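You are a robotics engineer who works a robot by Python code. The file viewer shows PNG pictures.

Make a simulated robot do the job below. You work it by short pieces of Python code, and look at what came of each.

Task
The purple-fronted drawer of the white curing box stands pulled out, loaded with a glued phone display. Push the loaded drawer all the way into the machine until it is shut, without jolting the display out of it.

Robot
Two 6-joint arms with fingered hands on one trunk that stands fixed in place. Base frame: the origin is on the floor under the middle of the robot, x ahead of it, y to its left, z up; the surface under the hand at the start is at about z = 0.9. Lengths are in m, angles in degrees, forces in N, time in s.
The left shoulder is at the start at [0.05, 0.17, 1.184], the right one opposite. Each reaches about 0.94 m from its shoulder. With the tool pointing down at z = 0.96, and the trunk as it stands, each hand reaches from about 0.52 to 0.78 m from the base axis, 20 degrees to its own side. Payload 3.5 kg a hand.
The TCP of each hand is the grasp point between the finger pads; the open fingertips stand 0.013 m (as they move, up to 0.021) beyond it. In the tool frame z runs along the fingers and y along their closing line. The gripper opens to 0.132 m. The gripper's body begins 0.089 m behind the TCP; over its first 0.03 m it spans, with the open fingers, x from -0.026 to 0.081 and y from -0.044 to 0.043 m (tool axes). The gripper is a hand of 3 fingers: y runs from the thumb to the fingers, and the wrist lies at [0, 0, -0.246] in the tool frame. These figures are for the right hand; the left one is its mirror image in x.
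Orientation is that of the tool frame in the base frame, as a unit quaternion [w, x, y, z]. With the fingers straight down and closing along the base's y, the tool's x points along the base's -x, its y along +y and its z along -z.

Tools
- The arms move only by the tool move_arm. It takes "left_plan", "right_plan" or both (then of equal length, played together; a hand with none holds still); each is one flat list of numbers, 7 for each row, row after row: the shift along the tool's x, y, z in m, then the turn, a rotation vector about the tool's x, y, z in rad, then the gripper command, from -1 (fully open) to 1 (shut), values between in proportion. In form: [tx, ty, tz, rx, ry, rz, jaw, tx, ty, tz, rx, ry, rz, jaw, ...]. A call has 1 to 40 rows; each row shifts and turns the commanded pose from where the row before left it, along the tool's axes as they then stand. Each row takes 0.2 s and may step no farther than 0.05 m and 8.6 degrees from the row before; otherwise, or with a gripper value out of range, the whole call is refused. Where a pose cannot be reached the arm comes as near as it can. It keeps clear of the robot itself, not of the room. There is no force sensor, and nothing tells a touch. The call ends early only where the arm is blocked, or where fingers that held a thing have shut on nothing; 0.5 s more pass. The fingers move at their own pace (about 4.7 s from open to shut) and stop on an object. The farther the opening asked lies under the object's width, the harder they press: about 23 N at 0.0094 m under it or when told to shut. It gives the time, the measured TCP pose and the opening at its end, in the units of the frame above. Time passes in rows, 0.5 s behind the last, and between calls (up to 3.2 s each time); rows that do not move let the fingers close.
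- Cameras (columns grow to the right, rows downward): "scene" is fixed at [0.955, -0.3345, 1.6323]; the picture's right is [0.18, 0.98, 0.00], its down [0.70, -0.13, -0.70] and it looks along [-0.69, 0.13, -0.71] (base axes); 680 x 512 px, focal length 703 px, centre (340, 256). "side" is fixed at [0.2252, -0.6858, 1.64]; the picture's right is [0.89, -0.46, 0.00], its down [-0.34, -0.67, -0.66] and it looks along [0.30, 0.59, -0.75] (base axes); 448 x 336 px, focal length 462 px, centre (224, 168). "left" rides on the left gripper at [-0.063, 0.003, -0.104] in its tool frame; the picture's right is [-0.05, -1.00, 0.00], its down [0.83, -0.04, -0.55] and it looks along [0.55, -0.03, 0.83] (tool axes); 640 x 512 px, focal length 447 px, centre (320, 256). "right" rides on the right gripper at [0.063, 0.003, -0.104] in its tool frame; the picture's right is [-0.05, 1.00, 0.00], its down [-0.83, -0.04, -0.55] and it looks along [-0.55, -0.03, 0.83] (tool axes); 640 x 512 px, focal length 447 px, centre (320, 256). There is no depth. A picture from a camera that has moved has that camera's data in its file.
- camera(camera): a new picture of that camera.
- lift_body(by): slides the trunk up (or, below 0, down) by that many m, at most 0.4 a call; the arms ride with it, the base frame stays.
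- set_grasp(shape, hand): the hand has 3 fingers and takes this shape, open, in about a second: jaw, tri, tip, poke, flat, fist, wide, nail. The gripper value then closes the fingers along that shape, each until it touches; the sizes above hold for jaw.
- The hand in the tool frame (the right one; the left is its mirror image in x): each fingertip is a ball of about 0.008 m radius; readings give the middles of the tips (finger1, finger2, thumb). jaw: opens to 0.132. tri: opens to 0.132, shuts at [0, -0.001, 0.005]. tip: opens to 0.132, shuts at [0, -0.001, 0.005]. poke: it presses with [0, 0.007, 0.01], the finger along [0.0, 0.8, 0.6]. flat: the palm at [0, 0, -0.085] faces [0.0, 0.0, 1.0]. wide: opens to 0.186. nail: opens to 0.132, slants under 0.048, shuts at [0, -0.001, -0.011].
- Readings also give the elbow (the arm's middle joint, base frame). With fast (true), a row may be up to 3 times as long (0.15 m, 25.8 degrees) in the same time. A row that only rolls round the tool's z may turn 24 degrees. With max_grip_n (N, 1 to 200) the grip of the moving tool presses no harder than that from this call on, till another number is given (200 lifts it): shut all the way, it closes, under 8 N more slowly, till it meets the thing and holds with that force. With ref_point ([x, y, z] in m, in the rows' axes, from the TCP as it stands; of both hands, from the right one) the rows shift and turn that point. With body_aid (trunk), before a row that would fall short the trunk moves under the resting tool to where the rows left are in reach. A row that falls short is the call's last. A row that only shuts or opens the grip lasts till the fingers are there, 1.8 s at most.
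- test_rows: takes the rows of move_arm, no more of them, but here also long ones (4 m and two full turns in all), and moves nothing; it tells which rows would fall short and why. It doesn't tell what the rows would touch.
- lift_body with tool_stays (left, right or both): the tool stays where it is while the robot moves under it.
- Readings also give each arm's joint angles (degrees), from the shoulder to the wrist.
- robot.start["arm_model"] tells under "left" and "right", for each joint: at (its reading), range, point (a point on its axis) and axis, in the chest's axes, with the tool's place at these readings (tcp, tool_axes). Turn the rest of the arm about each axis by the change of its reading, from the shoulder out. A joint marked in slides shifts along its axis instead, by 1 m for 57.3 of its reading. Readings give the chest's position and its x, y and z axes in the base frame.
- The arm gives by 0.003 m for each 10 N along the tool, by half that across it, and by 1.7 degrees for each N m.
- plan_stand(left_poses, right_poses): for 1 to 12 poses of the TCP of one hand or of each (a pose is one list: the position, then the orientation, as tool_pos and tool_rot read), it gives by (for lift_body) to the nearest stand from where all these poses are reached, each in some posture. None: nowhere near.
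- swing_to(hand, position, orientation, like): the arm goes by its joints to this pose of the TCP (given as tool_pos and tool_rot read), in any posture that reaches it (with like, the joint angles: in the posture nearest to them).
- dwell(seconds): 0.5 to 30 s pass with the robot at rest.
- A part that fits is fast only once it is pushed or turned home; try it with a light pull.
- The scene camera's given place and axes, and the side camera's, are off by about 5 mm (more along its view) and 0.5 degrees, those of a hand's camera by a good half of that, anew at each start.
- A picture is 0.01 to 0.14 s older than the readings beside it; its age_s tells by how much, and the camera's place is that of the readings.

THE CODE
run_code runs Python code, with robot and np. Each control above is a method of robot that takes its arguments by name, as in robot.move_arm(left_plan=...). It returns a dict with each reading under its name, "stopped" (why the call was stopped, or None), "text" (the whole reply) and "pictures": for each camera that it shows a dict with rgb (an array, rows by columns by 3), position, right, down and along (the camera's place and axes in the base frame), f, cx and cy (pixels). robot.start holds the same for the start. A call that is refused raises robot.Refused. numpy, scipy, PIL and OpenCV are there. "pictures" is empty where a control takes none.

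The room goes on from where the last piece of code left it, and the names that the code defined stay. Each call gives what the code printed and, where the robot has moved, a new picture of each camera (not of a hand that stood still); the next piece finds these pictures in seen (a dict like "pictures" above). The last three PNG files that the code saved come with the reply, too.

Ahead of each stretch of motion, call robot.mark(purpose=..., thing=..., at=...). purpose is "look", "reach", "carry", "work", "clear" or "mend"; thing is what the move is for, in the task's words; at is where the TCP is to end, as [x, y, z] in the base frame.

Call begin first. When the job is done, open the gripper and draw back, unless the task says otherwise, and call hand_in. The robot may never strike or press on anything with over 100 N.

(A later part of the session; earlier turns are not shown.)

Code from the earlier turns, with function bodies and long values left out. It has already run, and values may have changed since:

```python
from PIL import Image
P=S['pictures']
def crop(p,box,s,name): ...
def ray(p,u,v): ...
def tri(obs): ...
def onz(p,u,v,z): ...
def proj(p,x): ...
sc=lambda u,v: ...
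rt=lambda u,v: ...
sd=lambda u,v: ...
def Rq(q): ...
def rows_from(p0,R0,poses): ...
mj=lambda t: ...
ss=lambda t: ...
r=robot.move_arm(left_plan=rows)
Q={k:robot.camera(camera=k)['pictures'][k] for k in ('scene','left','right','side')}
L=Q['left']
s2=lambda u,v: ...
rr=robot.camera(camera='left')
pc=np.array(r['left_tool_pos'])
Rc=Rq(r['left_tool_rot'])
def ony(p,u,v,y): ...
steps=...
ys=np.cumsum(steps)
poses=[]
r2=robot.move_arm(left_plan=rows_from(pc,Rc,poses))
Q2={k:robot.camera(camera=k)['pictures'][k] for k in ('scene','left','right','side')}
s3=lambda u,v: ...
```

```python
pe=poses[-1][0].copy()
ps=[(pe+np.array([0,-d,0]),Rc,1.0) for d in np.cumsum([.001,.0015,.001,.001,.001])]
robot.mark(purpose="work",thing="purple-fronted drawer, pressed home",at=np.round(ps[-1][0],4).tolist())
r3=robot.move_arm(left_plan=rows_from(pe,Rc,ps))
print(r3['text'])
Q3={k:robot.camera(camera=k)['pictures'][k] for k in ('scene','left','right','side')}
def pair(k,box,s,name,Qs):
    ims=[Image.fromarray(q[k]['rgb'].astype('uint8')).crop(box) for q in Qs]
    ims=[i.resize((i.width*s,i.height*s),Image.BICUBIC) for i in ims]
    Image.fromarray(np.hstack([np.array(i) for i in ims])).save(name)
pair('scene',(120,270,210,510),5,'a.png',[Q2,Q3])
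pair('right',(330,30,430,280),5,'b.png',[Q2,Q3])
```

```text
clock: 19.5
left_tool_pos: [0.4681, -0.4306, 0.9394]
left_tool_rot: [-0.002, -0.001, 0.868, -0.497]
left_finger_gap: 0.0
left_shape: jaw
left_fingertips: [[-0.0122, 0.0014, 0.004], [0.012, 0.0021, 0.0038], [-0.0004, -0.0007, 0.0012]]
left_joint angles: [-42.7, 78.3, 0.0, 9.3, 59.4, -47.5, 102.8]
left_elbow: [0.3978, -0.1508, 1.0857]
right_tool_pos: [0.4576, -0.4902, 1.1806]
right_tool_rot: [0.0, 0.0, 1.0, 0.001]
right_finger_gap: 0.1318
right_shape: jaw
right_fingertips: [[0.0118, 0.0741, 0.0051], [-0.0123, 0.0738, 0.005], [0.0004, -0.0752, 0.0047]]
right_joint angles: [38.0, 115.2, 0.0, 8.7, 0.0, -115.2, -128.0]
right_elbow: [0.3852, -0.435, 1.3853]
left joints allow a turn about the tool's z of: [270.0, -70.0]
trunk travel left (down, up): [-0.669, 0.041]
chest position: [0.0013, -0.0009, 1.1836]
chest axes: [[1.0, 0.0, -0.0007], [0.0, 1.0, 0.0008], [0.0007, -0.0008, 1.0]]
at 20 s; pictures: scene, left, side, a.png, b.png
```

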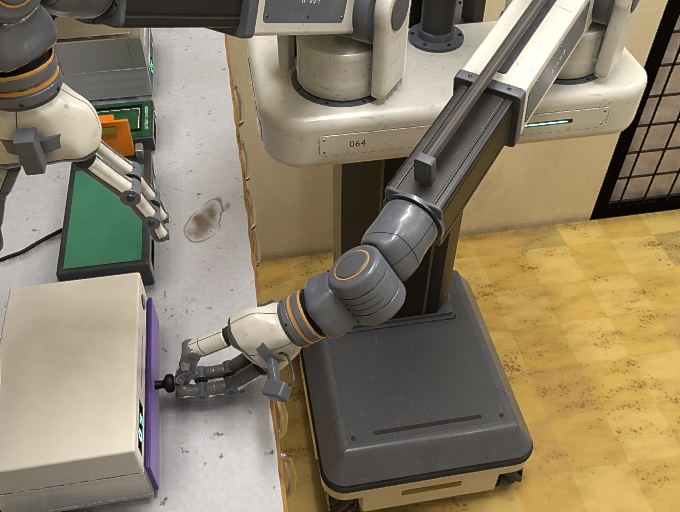

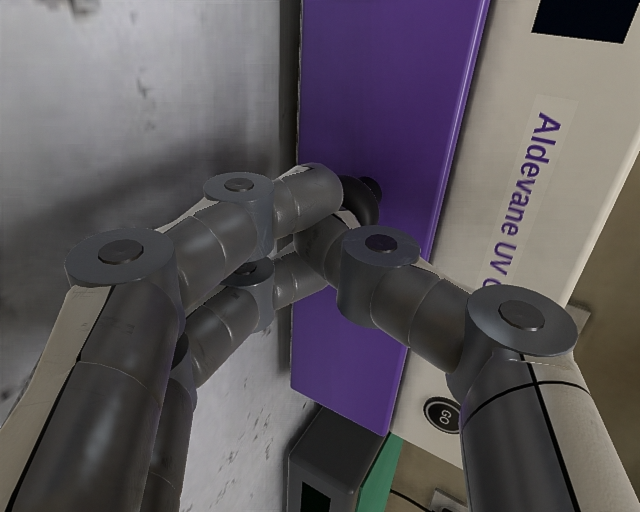

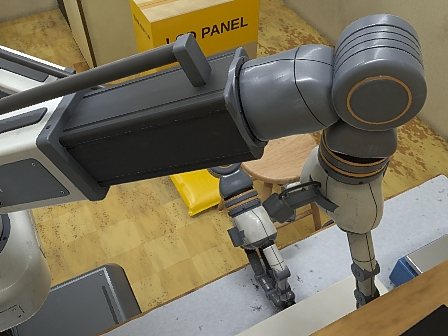

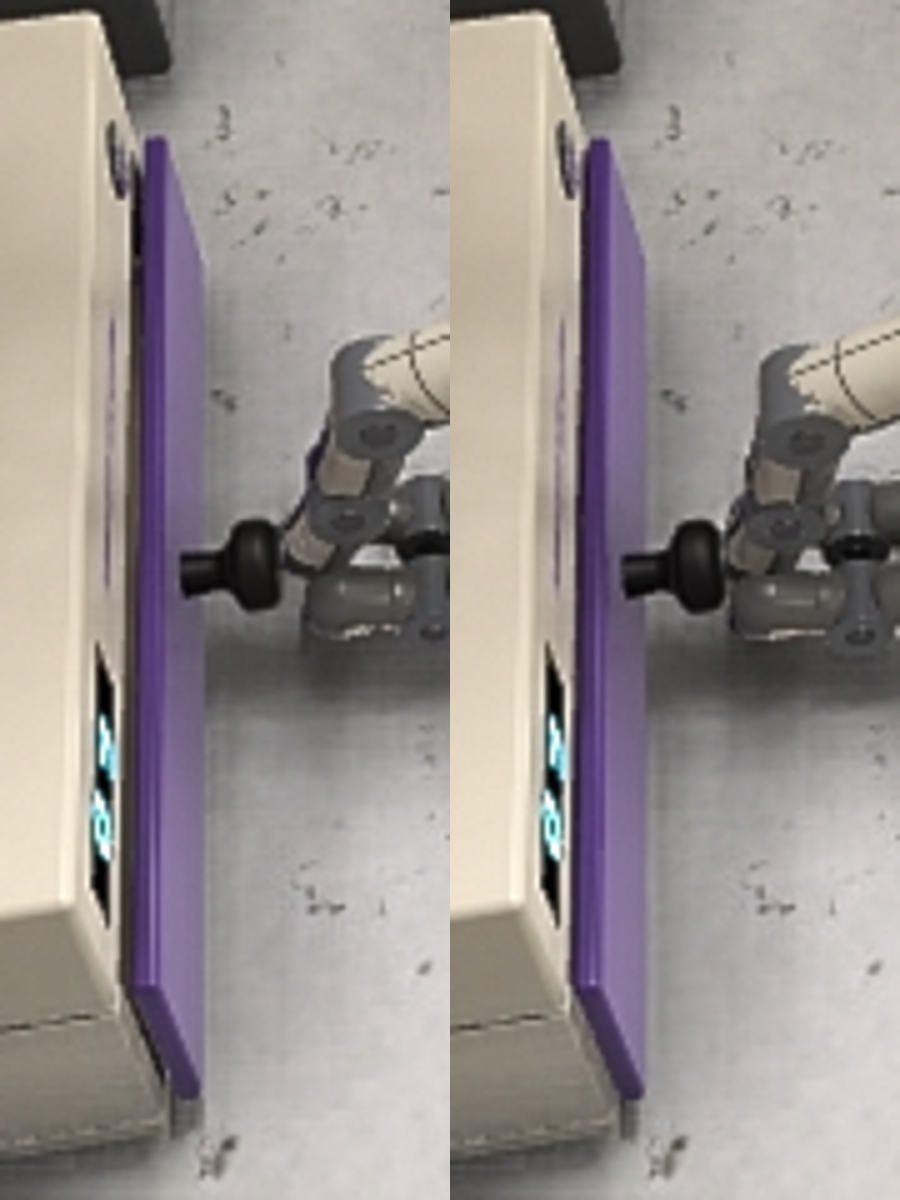

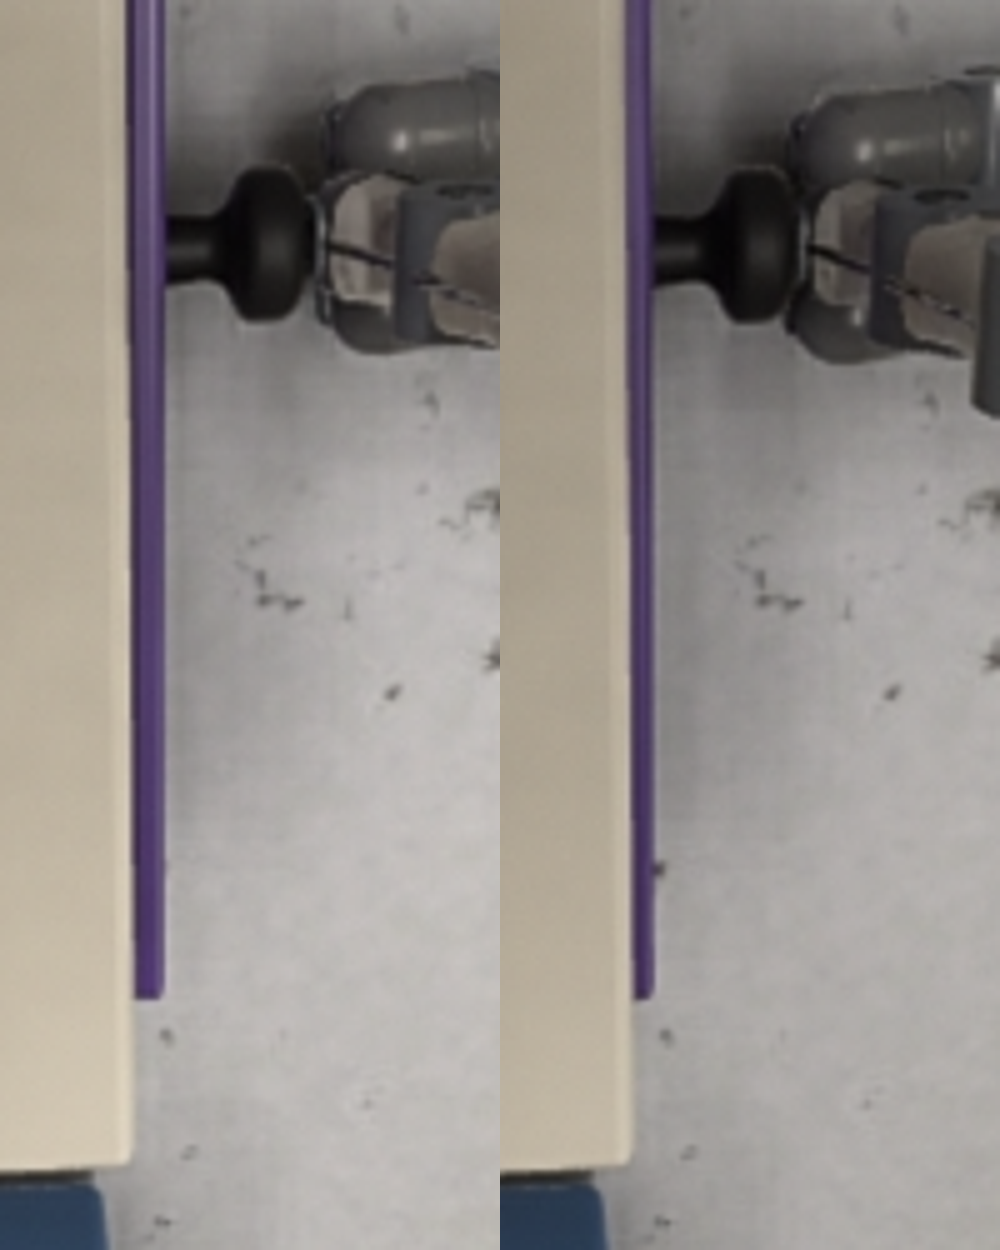

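```python
pair('scene',(132,445,168,505),14,'a.png',[Q2,Q3])
pair('scene',(132,285,168,345),14,'b.png',[Q2,Q3])
pair('left',(365,370,425,455),9,'c.png',[Q2,Q3])
np.set_printoptions(linewidth=200)
for q in (P,Q2,Q3):
    im=q['scene']['rgb'].astype(float)
    print(np.round(im[308:316,141:156].mean(0).T).astype(int))
for q in (Q2,Q3):
    im=q['right']['rgb'].astype(float)
    print(np.round(im[150:170,350:368].mean(0).T).astype(int))
```

```text
[[189 191 162 171 195 102  81  88 109 146 155 148 150 150 152]
 [178 180 151 161 186  94  73  80 102 140 149 142 146 145 147]
 [159 162 134 144 170  78  58  66  88 127 140 137 142 142 144]]
[[194 195 167 165 200  77  19  49  70  76  73  80 123 134 130]
 [183 184 156 154 190  70  12  37  51  53  49  57 102 116 114]
 [165 168 143 144 182  66  16  58  91 105 104 110 148 154 147]]
[[195 196 167 171 206  80  44  68  68  77  93 132 127 125 134]
 [183 184 155 160 196  69  29  49  44  52  67 110 108 108 120]
 [166 168 142 150 189  73  52  89  95 108 123 156 145 140 143]]
[[187 189 196 199 200 198  94  60  80  80  81  91  96 145 146 142 141 145]
 [177 178 186 189 190 187  82  45  62  61  62  73  83 139 143 140 138 142]
 [158 159 166 169 170 176  90  75 103 106 107 115 113 151 145 139 138 142]]
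[[173 174 183 185 187 174  91  69  80  72  99 139 134 134 135 135 134 135]
 [163 164 172 174 176 163  78  52  62  56  89 134 132 131 133 132 132 132]
 [146 146 154 156 160 159  94  87 103  93 111 142 132 130 132 131 131 132]]
at 20 s; pictures: a.png, b.png, c.png
```

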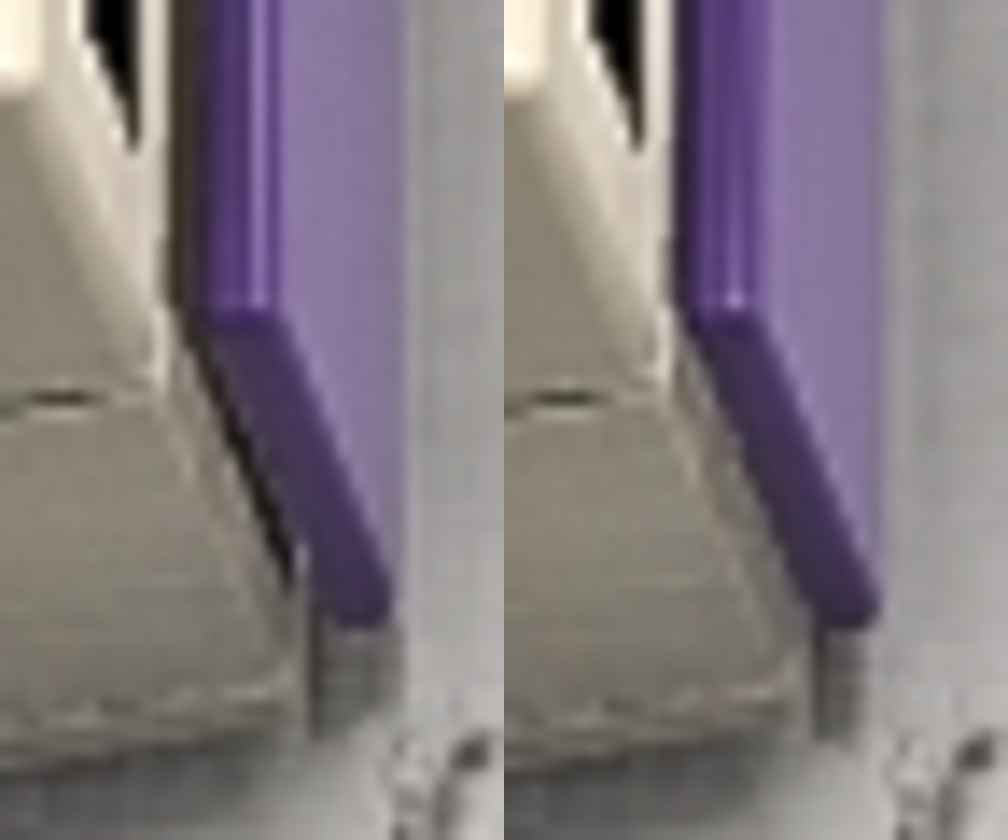

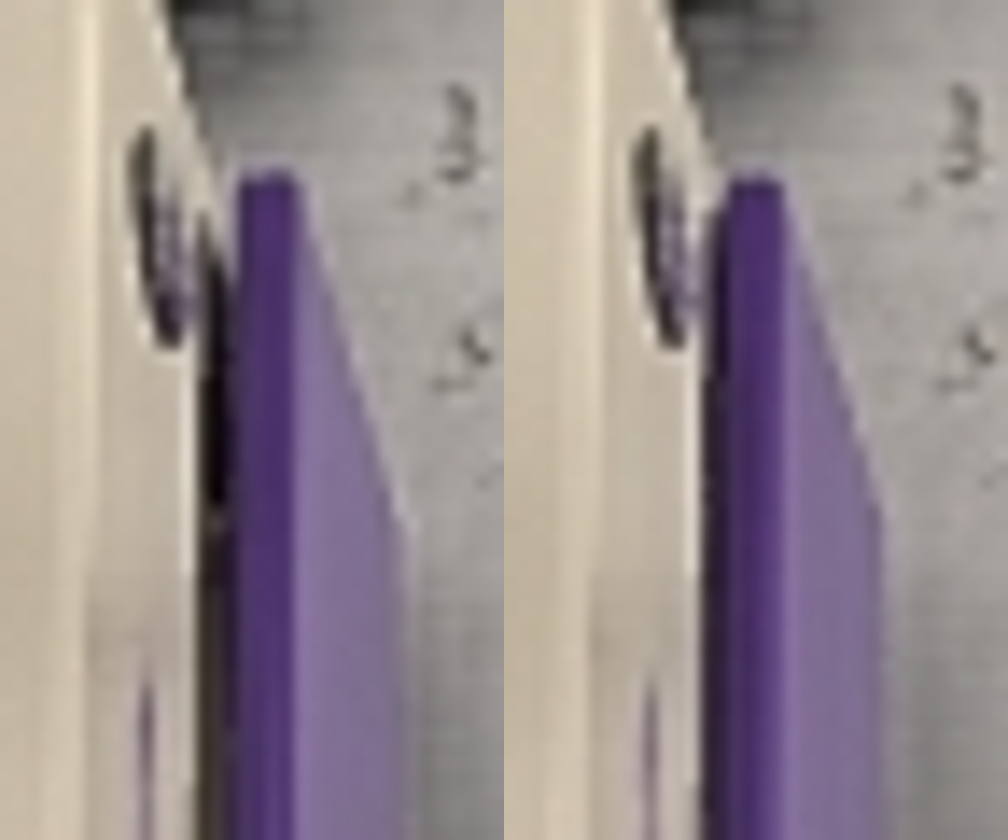

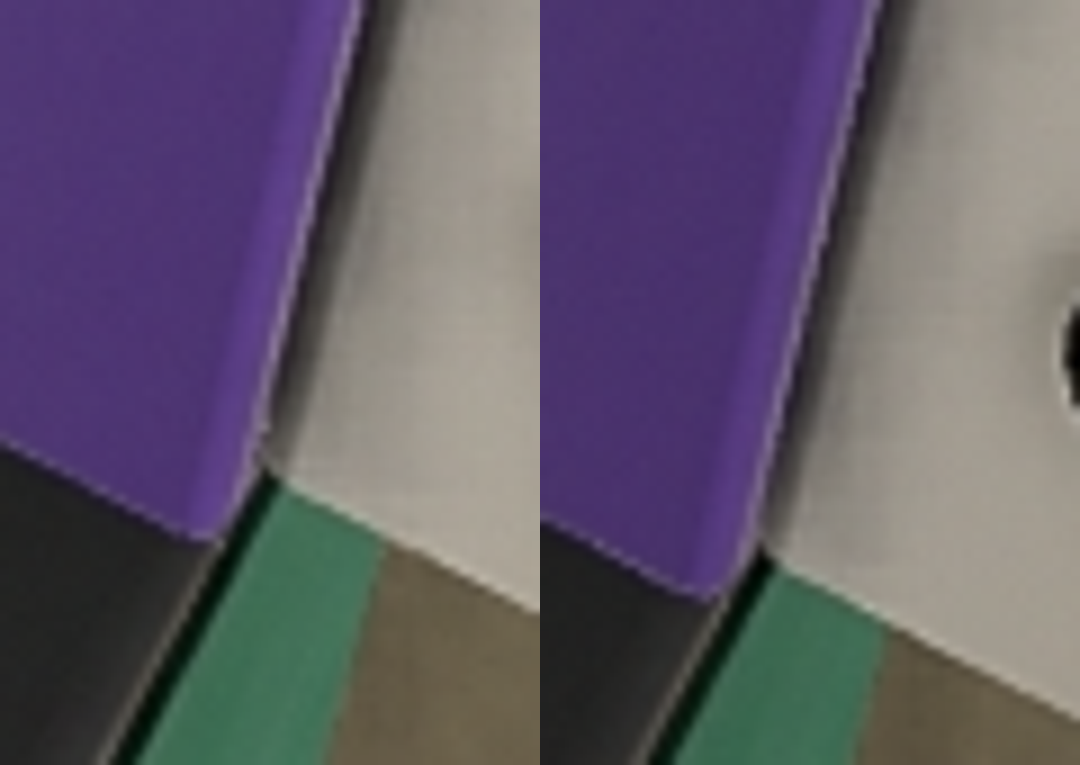

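```python
pe=ps[-1][0].copy()
ps=[(pe+np.array([0,-d,0]),Rc,1.0) for d in np.cumsum([.001,.001,.001])]
robot.mark(purpose="work",thing="purple-fronted drawer, pressed home",at=np.round(ps[-1][0],4).tolist())
r4=robot.move_arm(left_plan=rows_from(pe,Rc,ps))
print(r4['text'][:420])
Q4={k:robot.camera(camera=k)['pictures'][k] for k in ('scene','left','right','side')}
pair('scene',(120,270,210,510),5,'a.png',[Q3,Q4])
pair('right',(330,30,430,280),5,'b.png',[Q3,Q4])
for q in (Q3,Q4):
    print(np.round(q['scene']['rgb'].astype(float)[308:316,141:156].mean(0).T).astype(int))
for q in (Q3,Q4):
    print(np.round(q['right']['rgb'].astype(float)[150:170,350:368].mean(0).T).astype(int))
```

```text
clock: 20.8
left_tool_pos: [0.4695, -0.4301, 0.9388]
left_tool_rot: [-0.001, -0.002, 0.868, -0.497]
left_finger_gap: 0.0
left_shape: jaw
left_fingertips: [[-0.0123, 0.0043, 0.0048], [0.012, 0.0037, 0.005], [0.0001, -0.0027, 0.0006]]
left_joint angles: [-42.8, 78.2, 0.0, 9.3, 59.3, -47.3, 102.9]
left_elbow: [0.3932, -0.1526, 1.0831]
right_tool_pos: [0.4585, -0.4897, 1.1801]
right_tool_rot: [0.0, 0.0, 1.0, 0.0]
right_f
[[195 196 167 171 206  80  44  68  68  77  93 132 127 125 134]
 [183 184 155 160 196  69  29  49  44  52  67 110 108 108 120]
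 [166 168 142 150 189  73  52  89  95 108 123 156 145 140 143]]
[[195 196 167 170 206  80  43  68  67  78  93 132 127 124 136]
 [183 184 155 160 196  69  29  49  44  52  68 111 108 108 122]
 [165 168 142 149 189  73  51  89  95 109 122 156 145 139 144]]
[[173 174 183 185 187 174  91  69  80  72  99 139 134 134 135 135 134 135]
 [163 164 172 174 176 163  78  52  62  56  89 134 132 131 133 132 132 132]
 [146 146 154 156 160 159  94  87 103  93 111 142 132 130 132 131 131 132]]
[[179 186 188 186 178  96  73  80  88  96 144 139 134 136 138 139 141 142]
 [169 176 178 176 167  82  55  61  69  82 137 136 132 134 136 136 138 139]
 [151 158 159 159 162  99  92 106 112 113 150 138 131 133 135 136 137 138]]
at 21 s; pictures: scene, side, a.png, b.png
```

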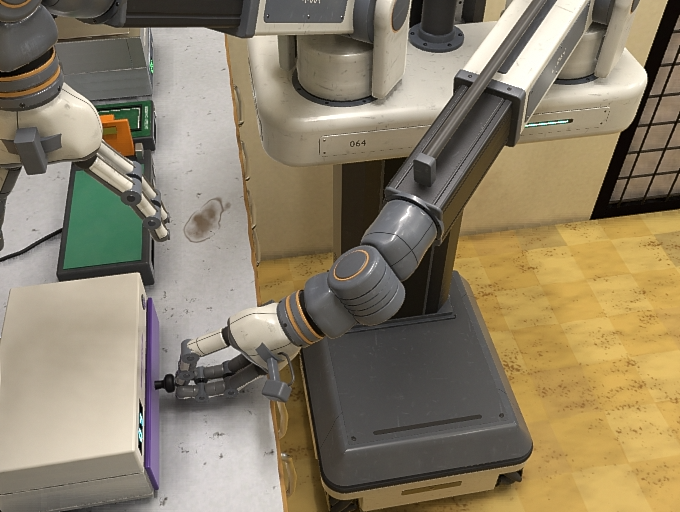

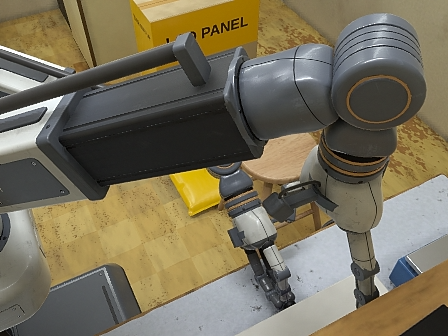

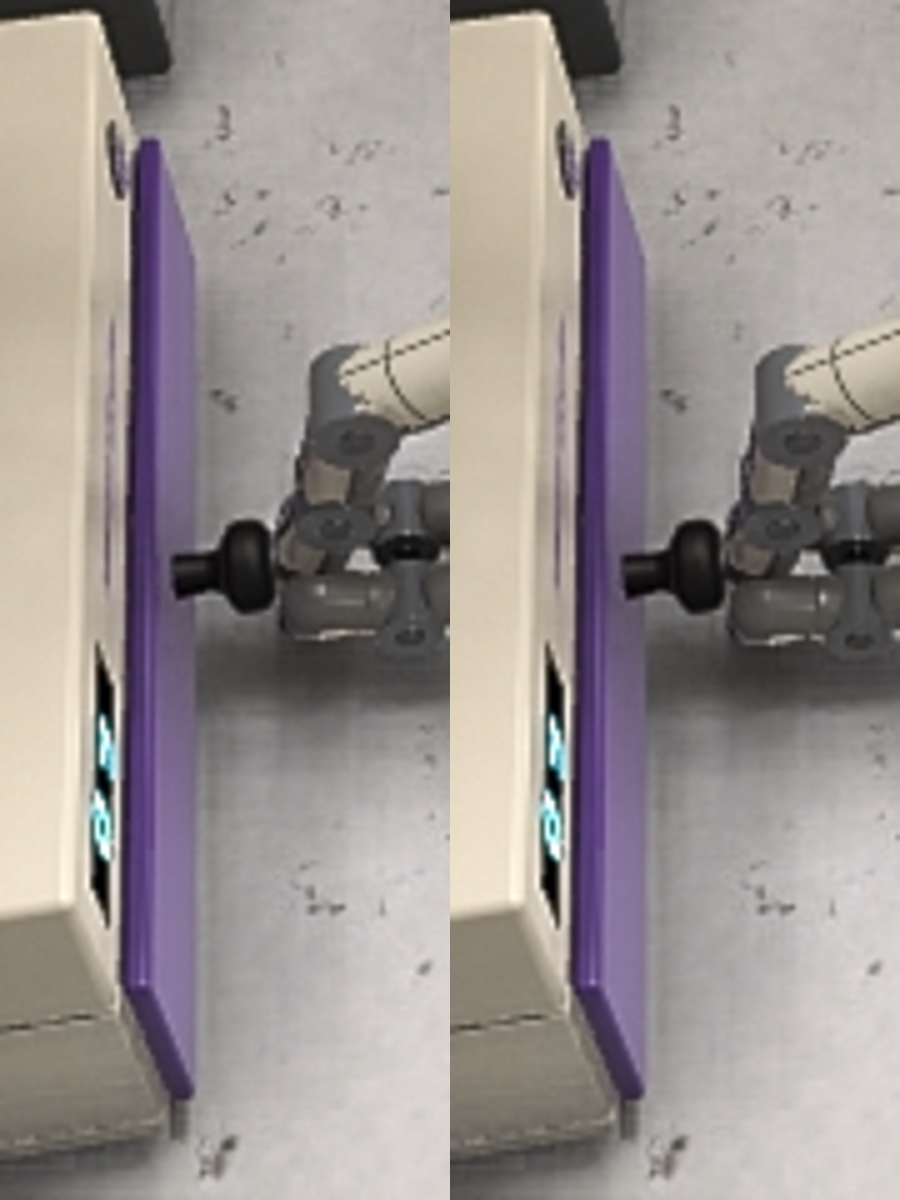

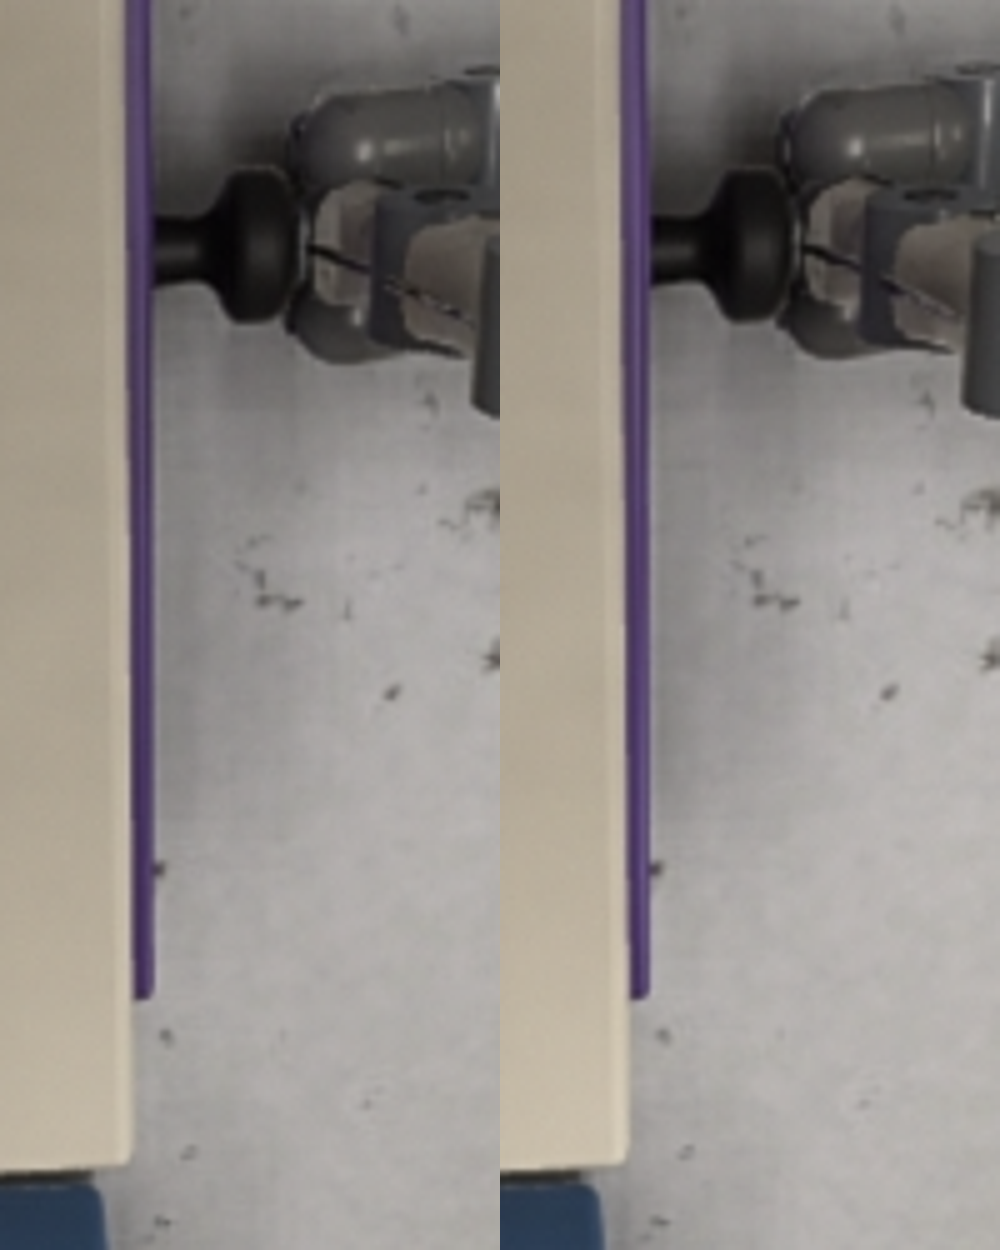

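```python
pe=ps[-1][0].copy()
end=np.array([0.485,-0.275,1.03]);c=pe+np.array([0,0.08,0.005])
N=20;ret=[]
for i in range(1,N+1):
    s=ss(i/N);p=(1-s)**2*pe+2*s*(1-s)*c+s*s*end
    ret.append((p,Rc,1.0 if p[1]-pe[1]<0.02 else -1.0))
robot.mark(purpose="clear",thing="purple-fronted drawer",at=end.tolist())
r5=robot.move_arm(left_plan=rows_from(pe,Rc,ret))
print(r5['text'][:420],r5['stopped'])
Q5={k:robot.camera(camera=k)['pictures'][k] for k in ('scene','left','right','side')}
pair('scene',(120,270,210,510),5,'a.png',[Q4,Q5])
for q in (Q4,Q5):
    print(np.round(q['scene']['rgb'].astype(float)[308:316,141:156].mean(0).T).astype(int))
Image.fromarray(Q5['right']['rgb'].astype('uint8')).save('b.png')
```

```text
clock: 25.1
left_tool_pos: [0.4849, -0.2755, 1.0316]
left_tool_rot: [-0.002, -0.001, 0.868, -0.497]
left_finger_gap: 0.1309
left_shape: jaw
left_fingertips: [[-0.0119, 0.0741, 0.0049], [0.0116, 0.0735, 0.005], [-0.0005, -0.0746, 0.0034]]
left_joint angles: [-28.1, 86.9, 0.0, 4.2, 57.6, -64.3, 102.5]
left_elbow: [0.3973, -0.0161, 1.1625]
right_tool_pos: [0.4584, -0.4894, 1.1803]
right_tool_rot: [0.0, 0.0, 1.0, 0.001]
 None
[[195 196 167 170 206  80  43  68  67  78  93 132 127 124 136]
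 [183 184 155 160 196  69  29  49  44  52  68 111 108 108 122]
 [165 168 142 149 189  73  51  89  95 109 122 156 145 139 144]]
[[203 204 175 179 216  83  44  69  68  78  95 136 131 127 138]
 [192 194 164 168 206  73  29  49  44  52  70 114 112 110 124]
 [174 178 151 157 199  76  51  89  96 110 125 160 150 142 147]]
at 25 s; pictures: scene, left, side, a.png, b.png
```

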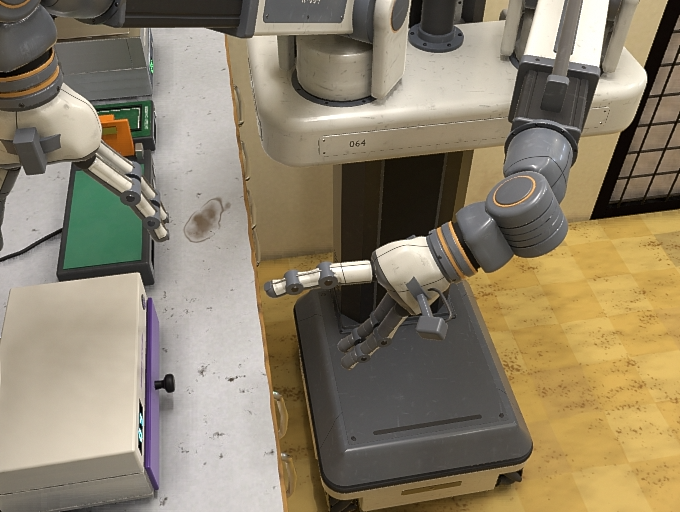

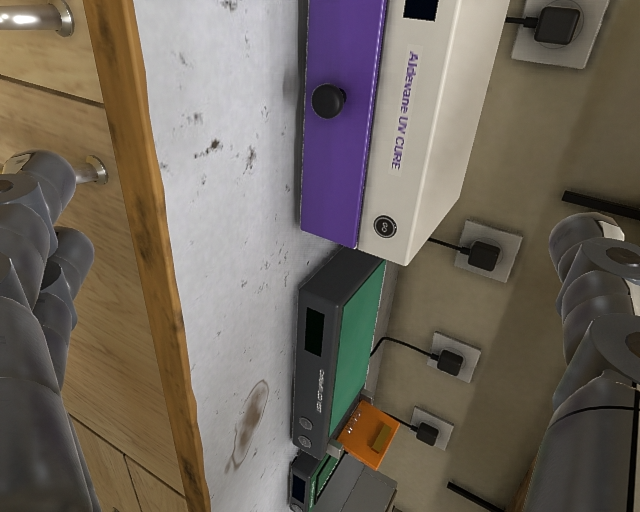

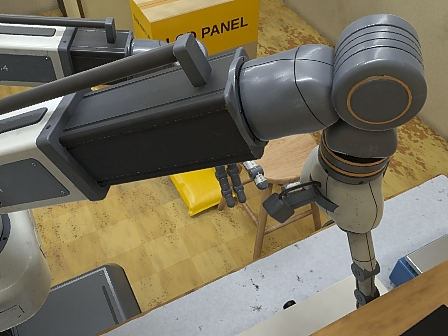

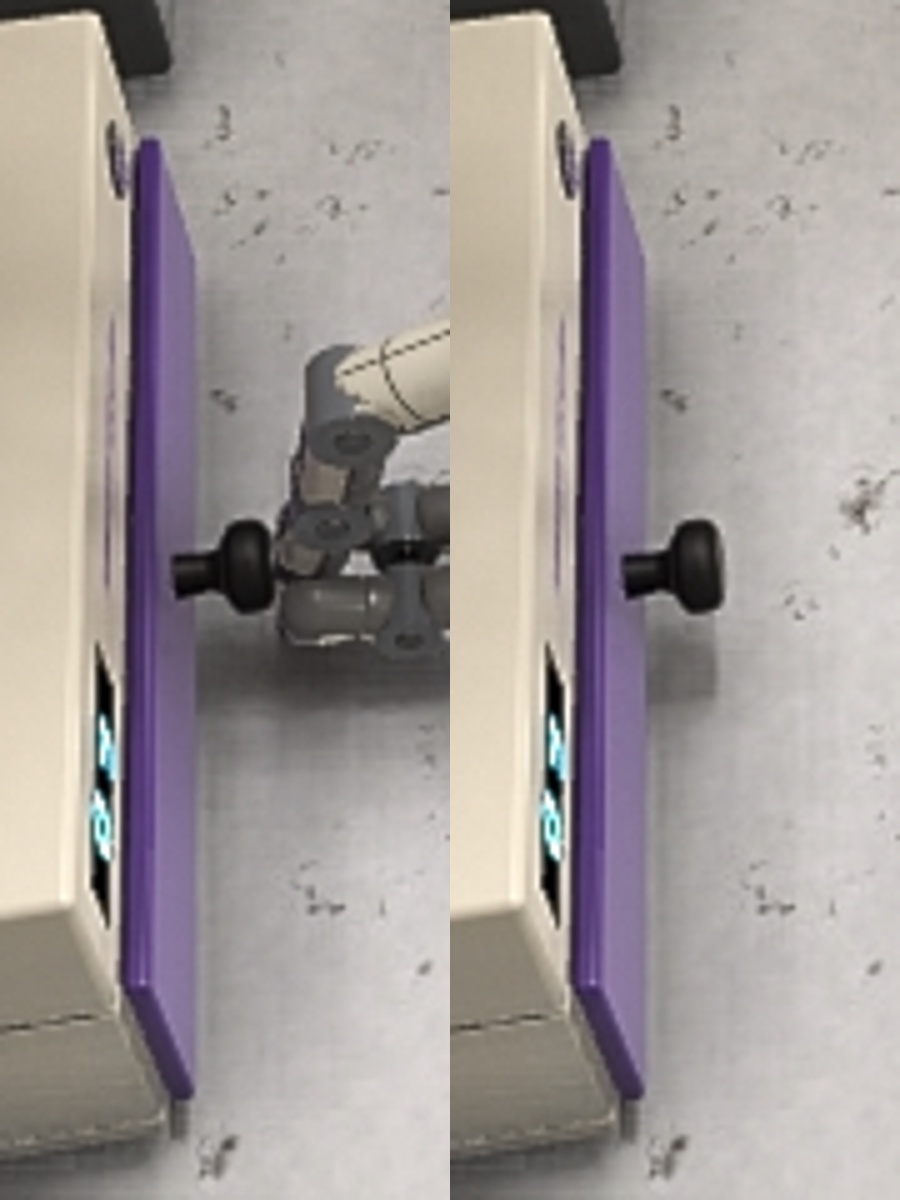

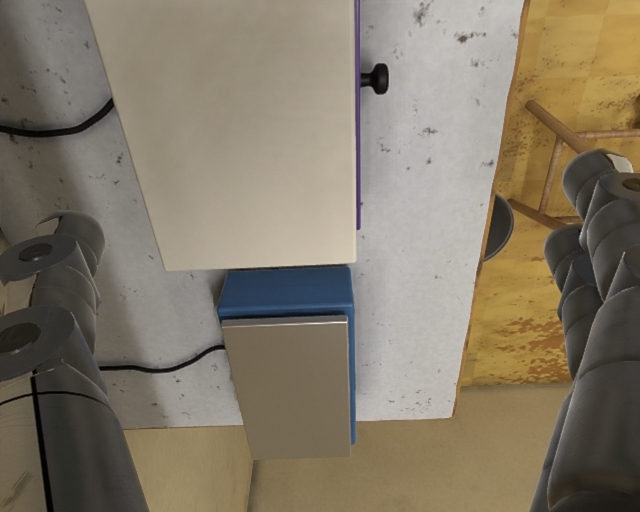

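Request:
hand_in()

```text
Handed in.
```

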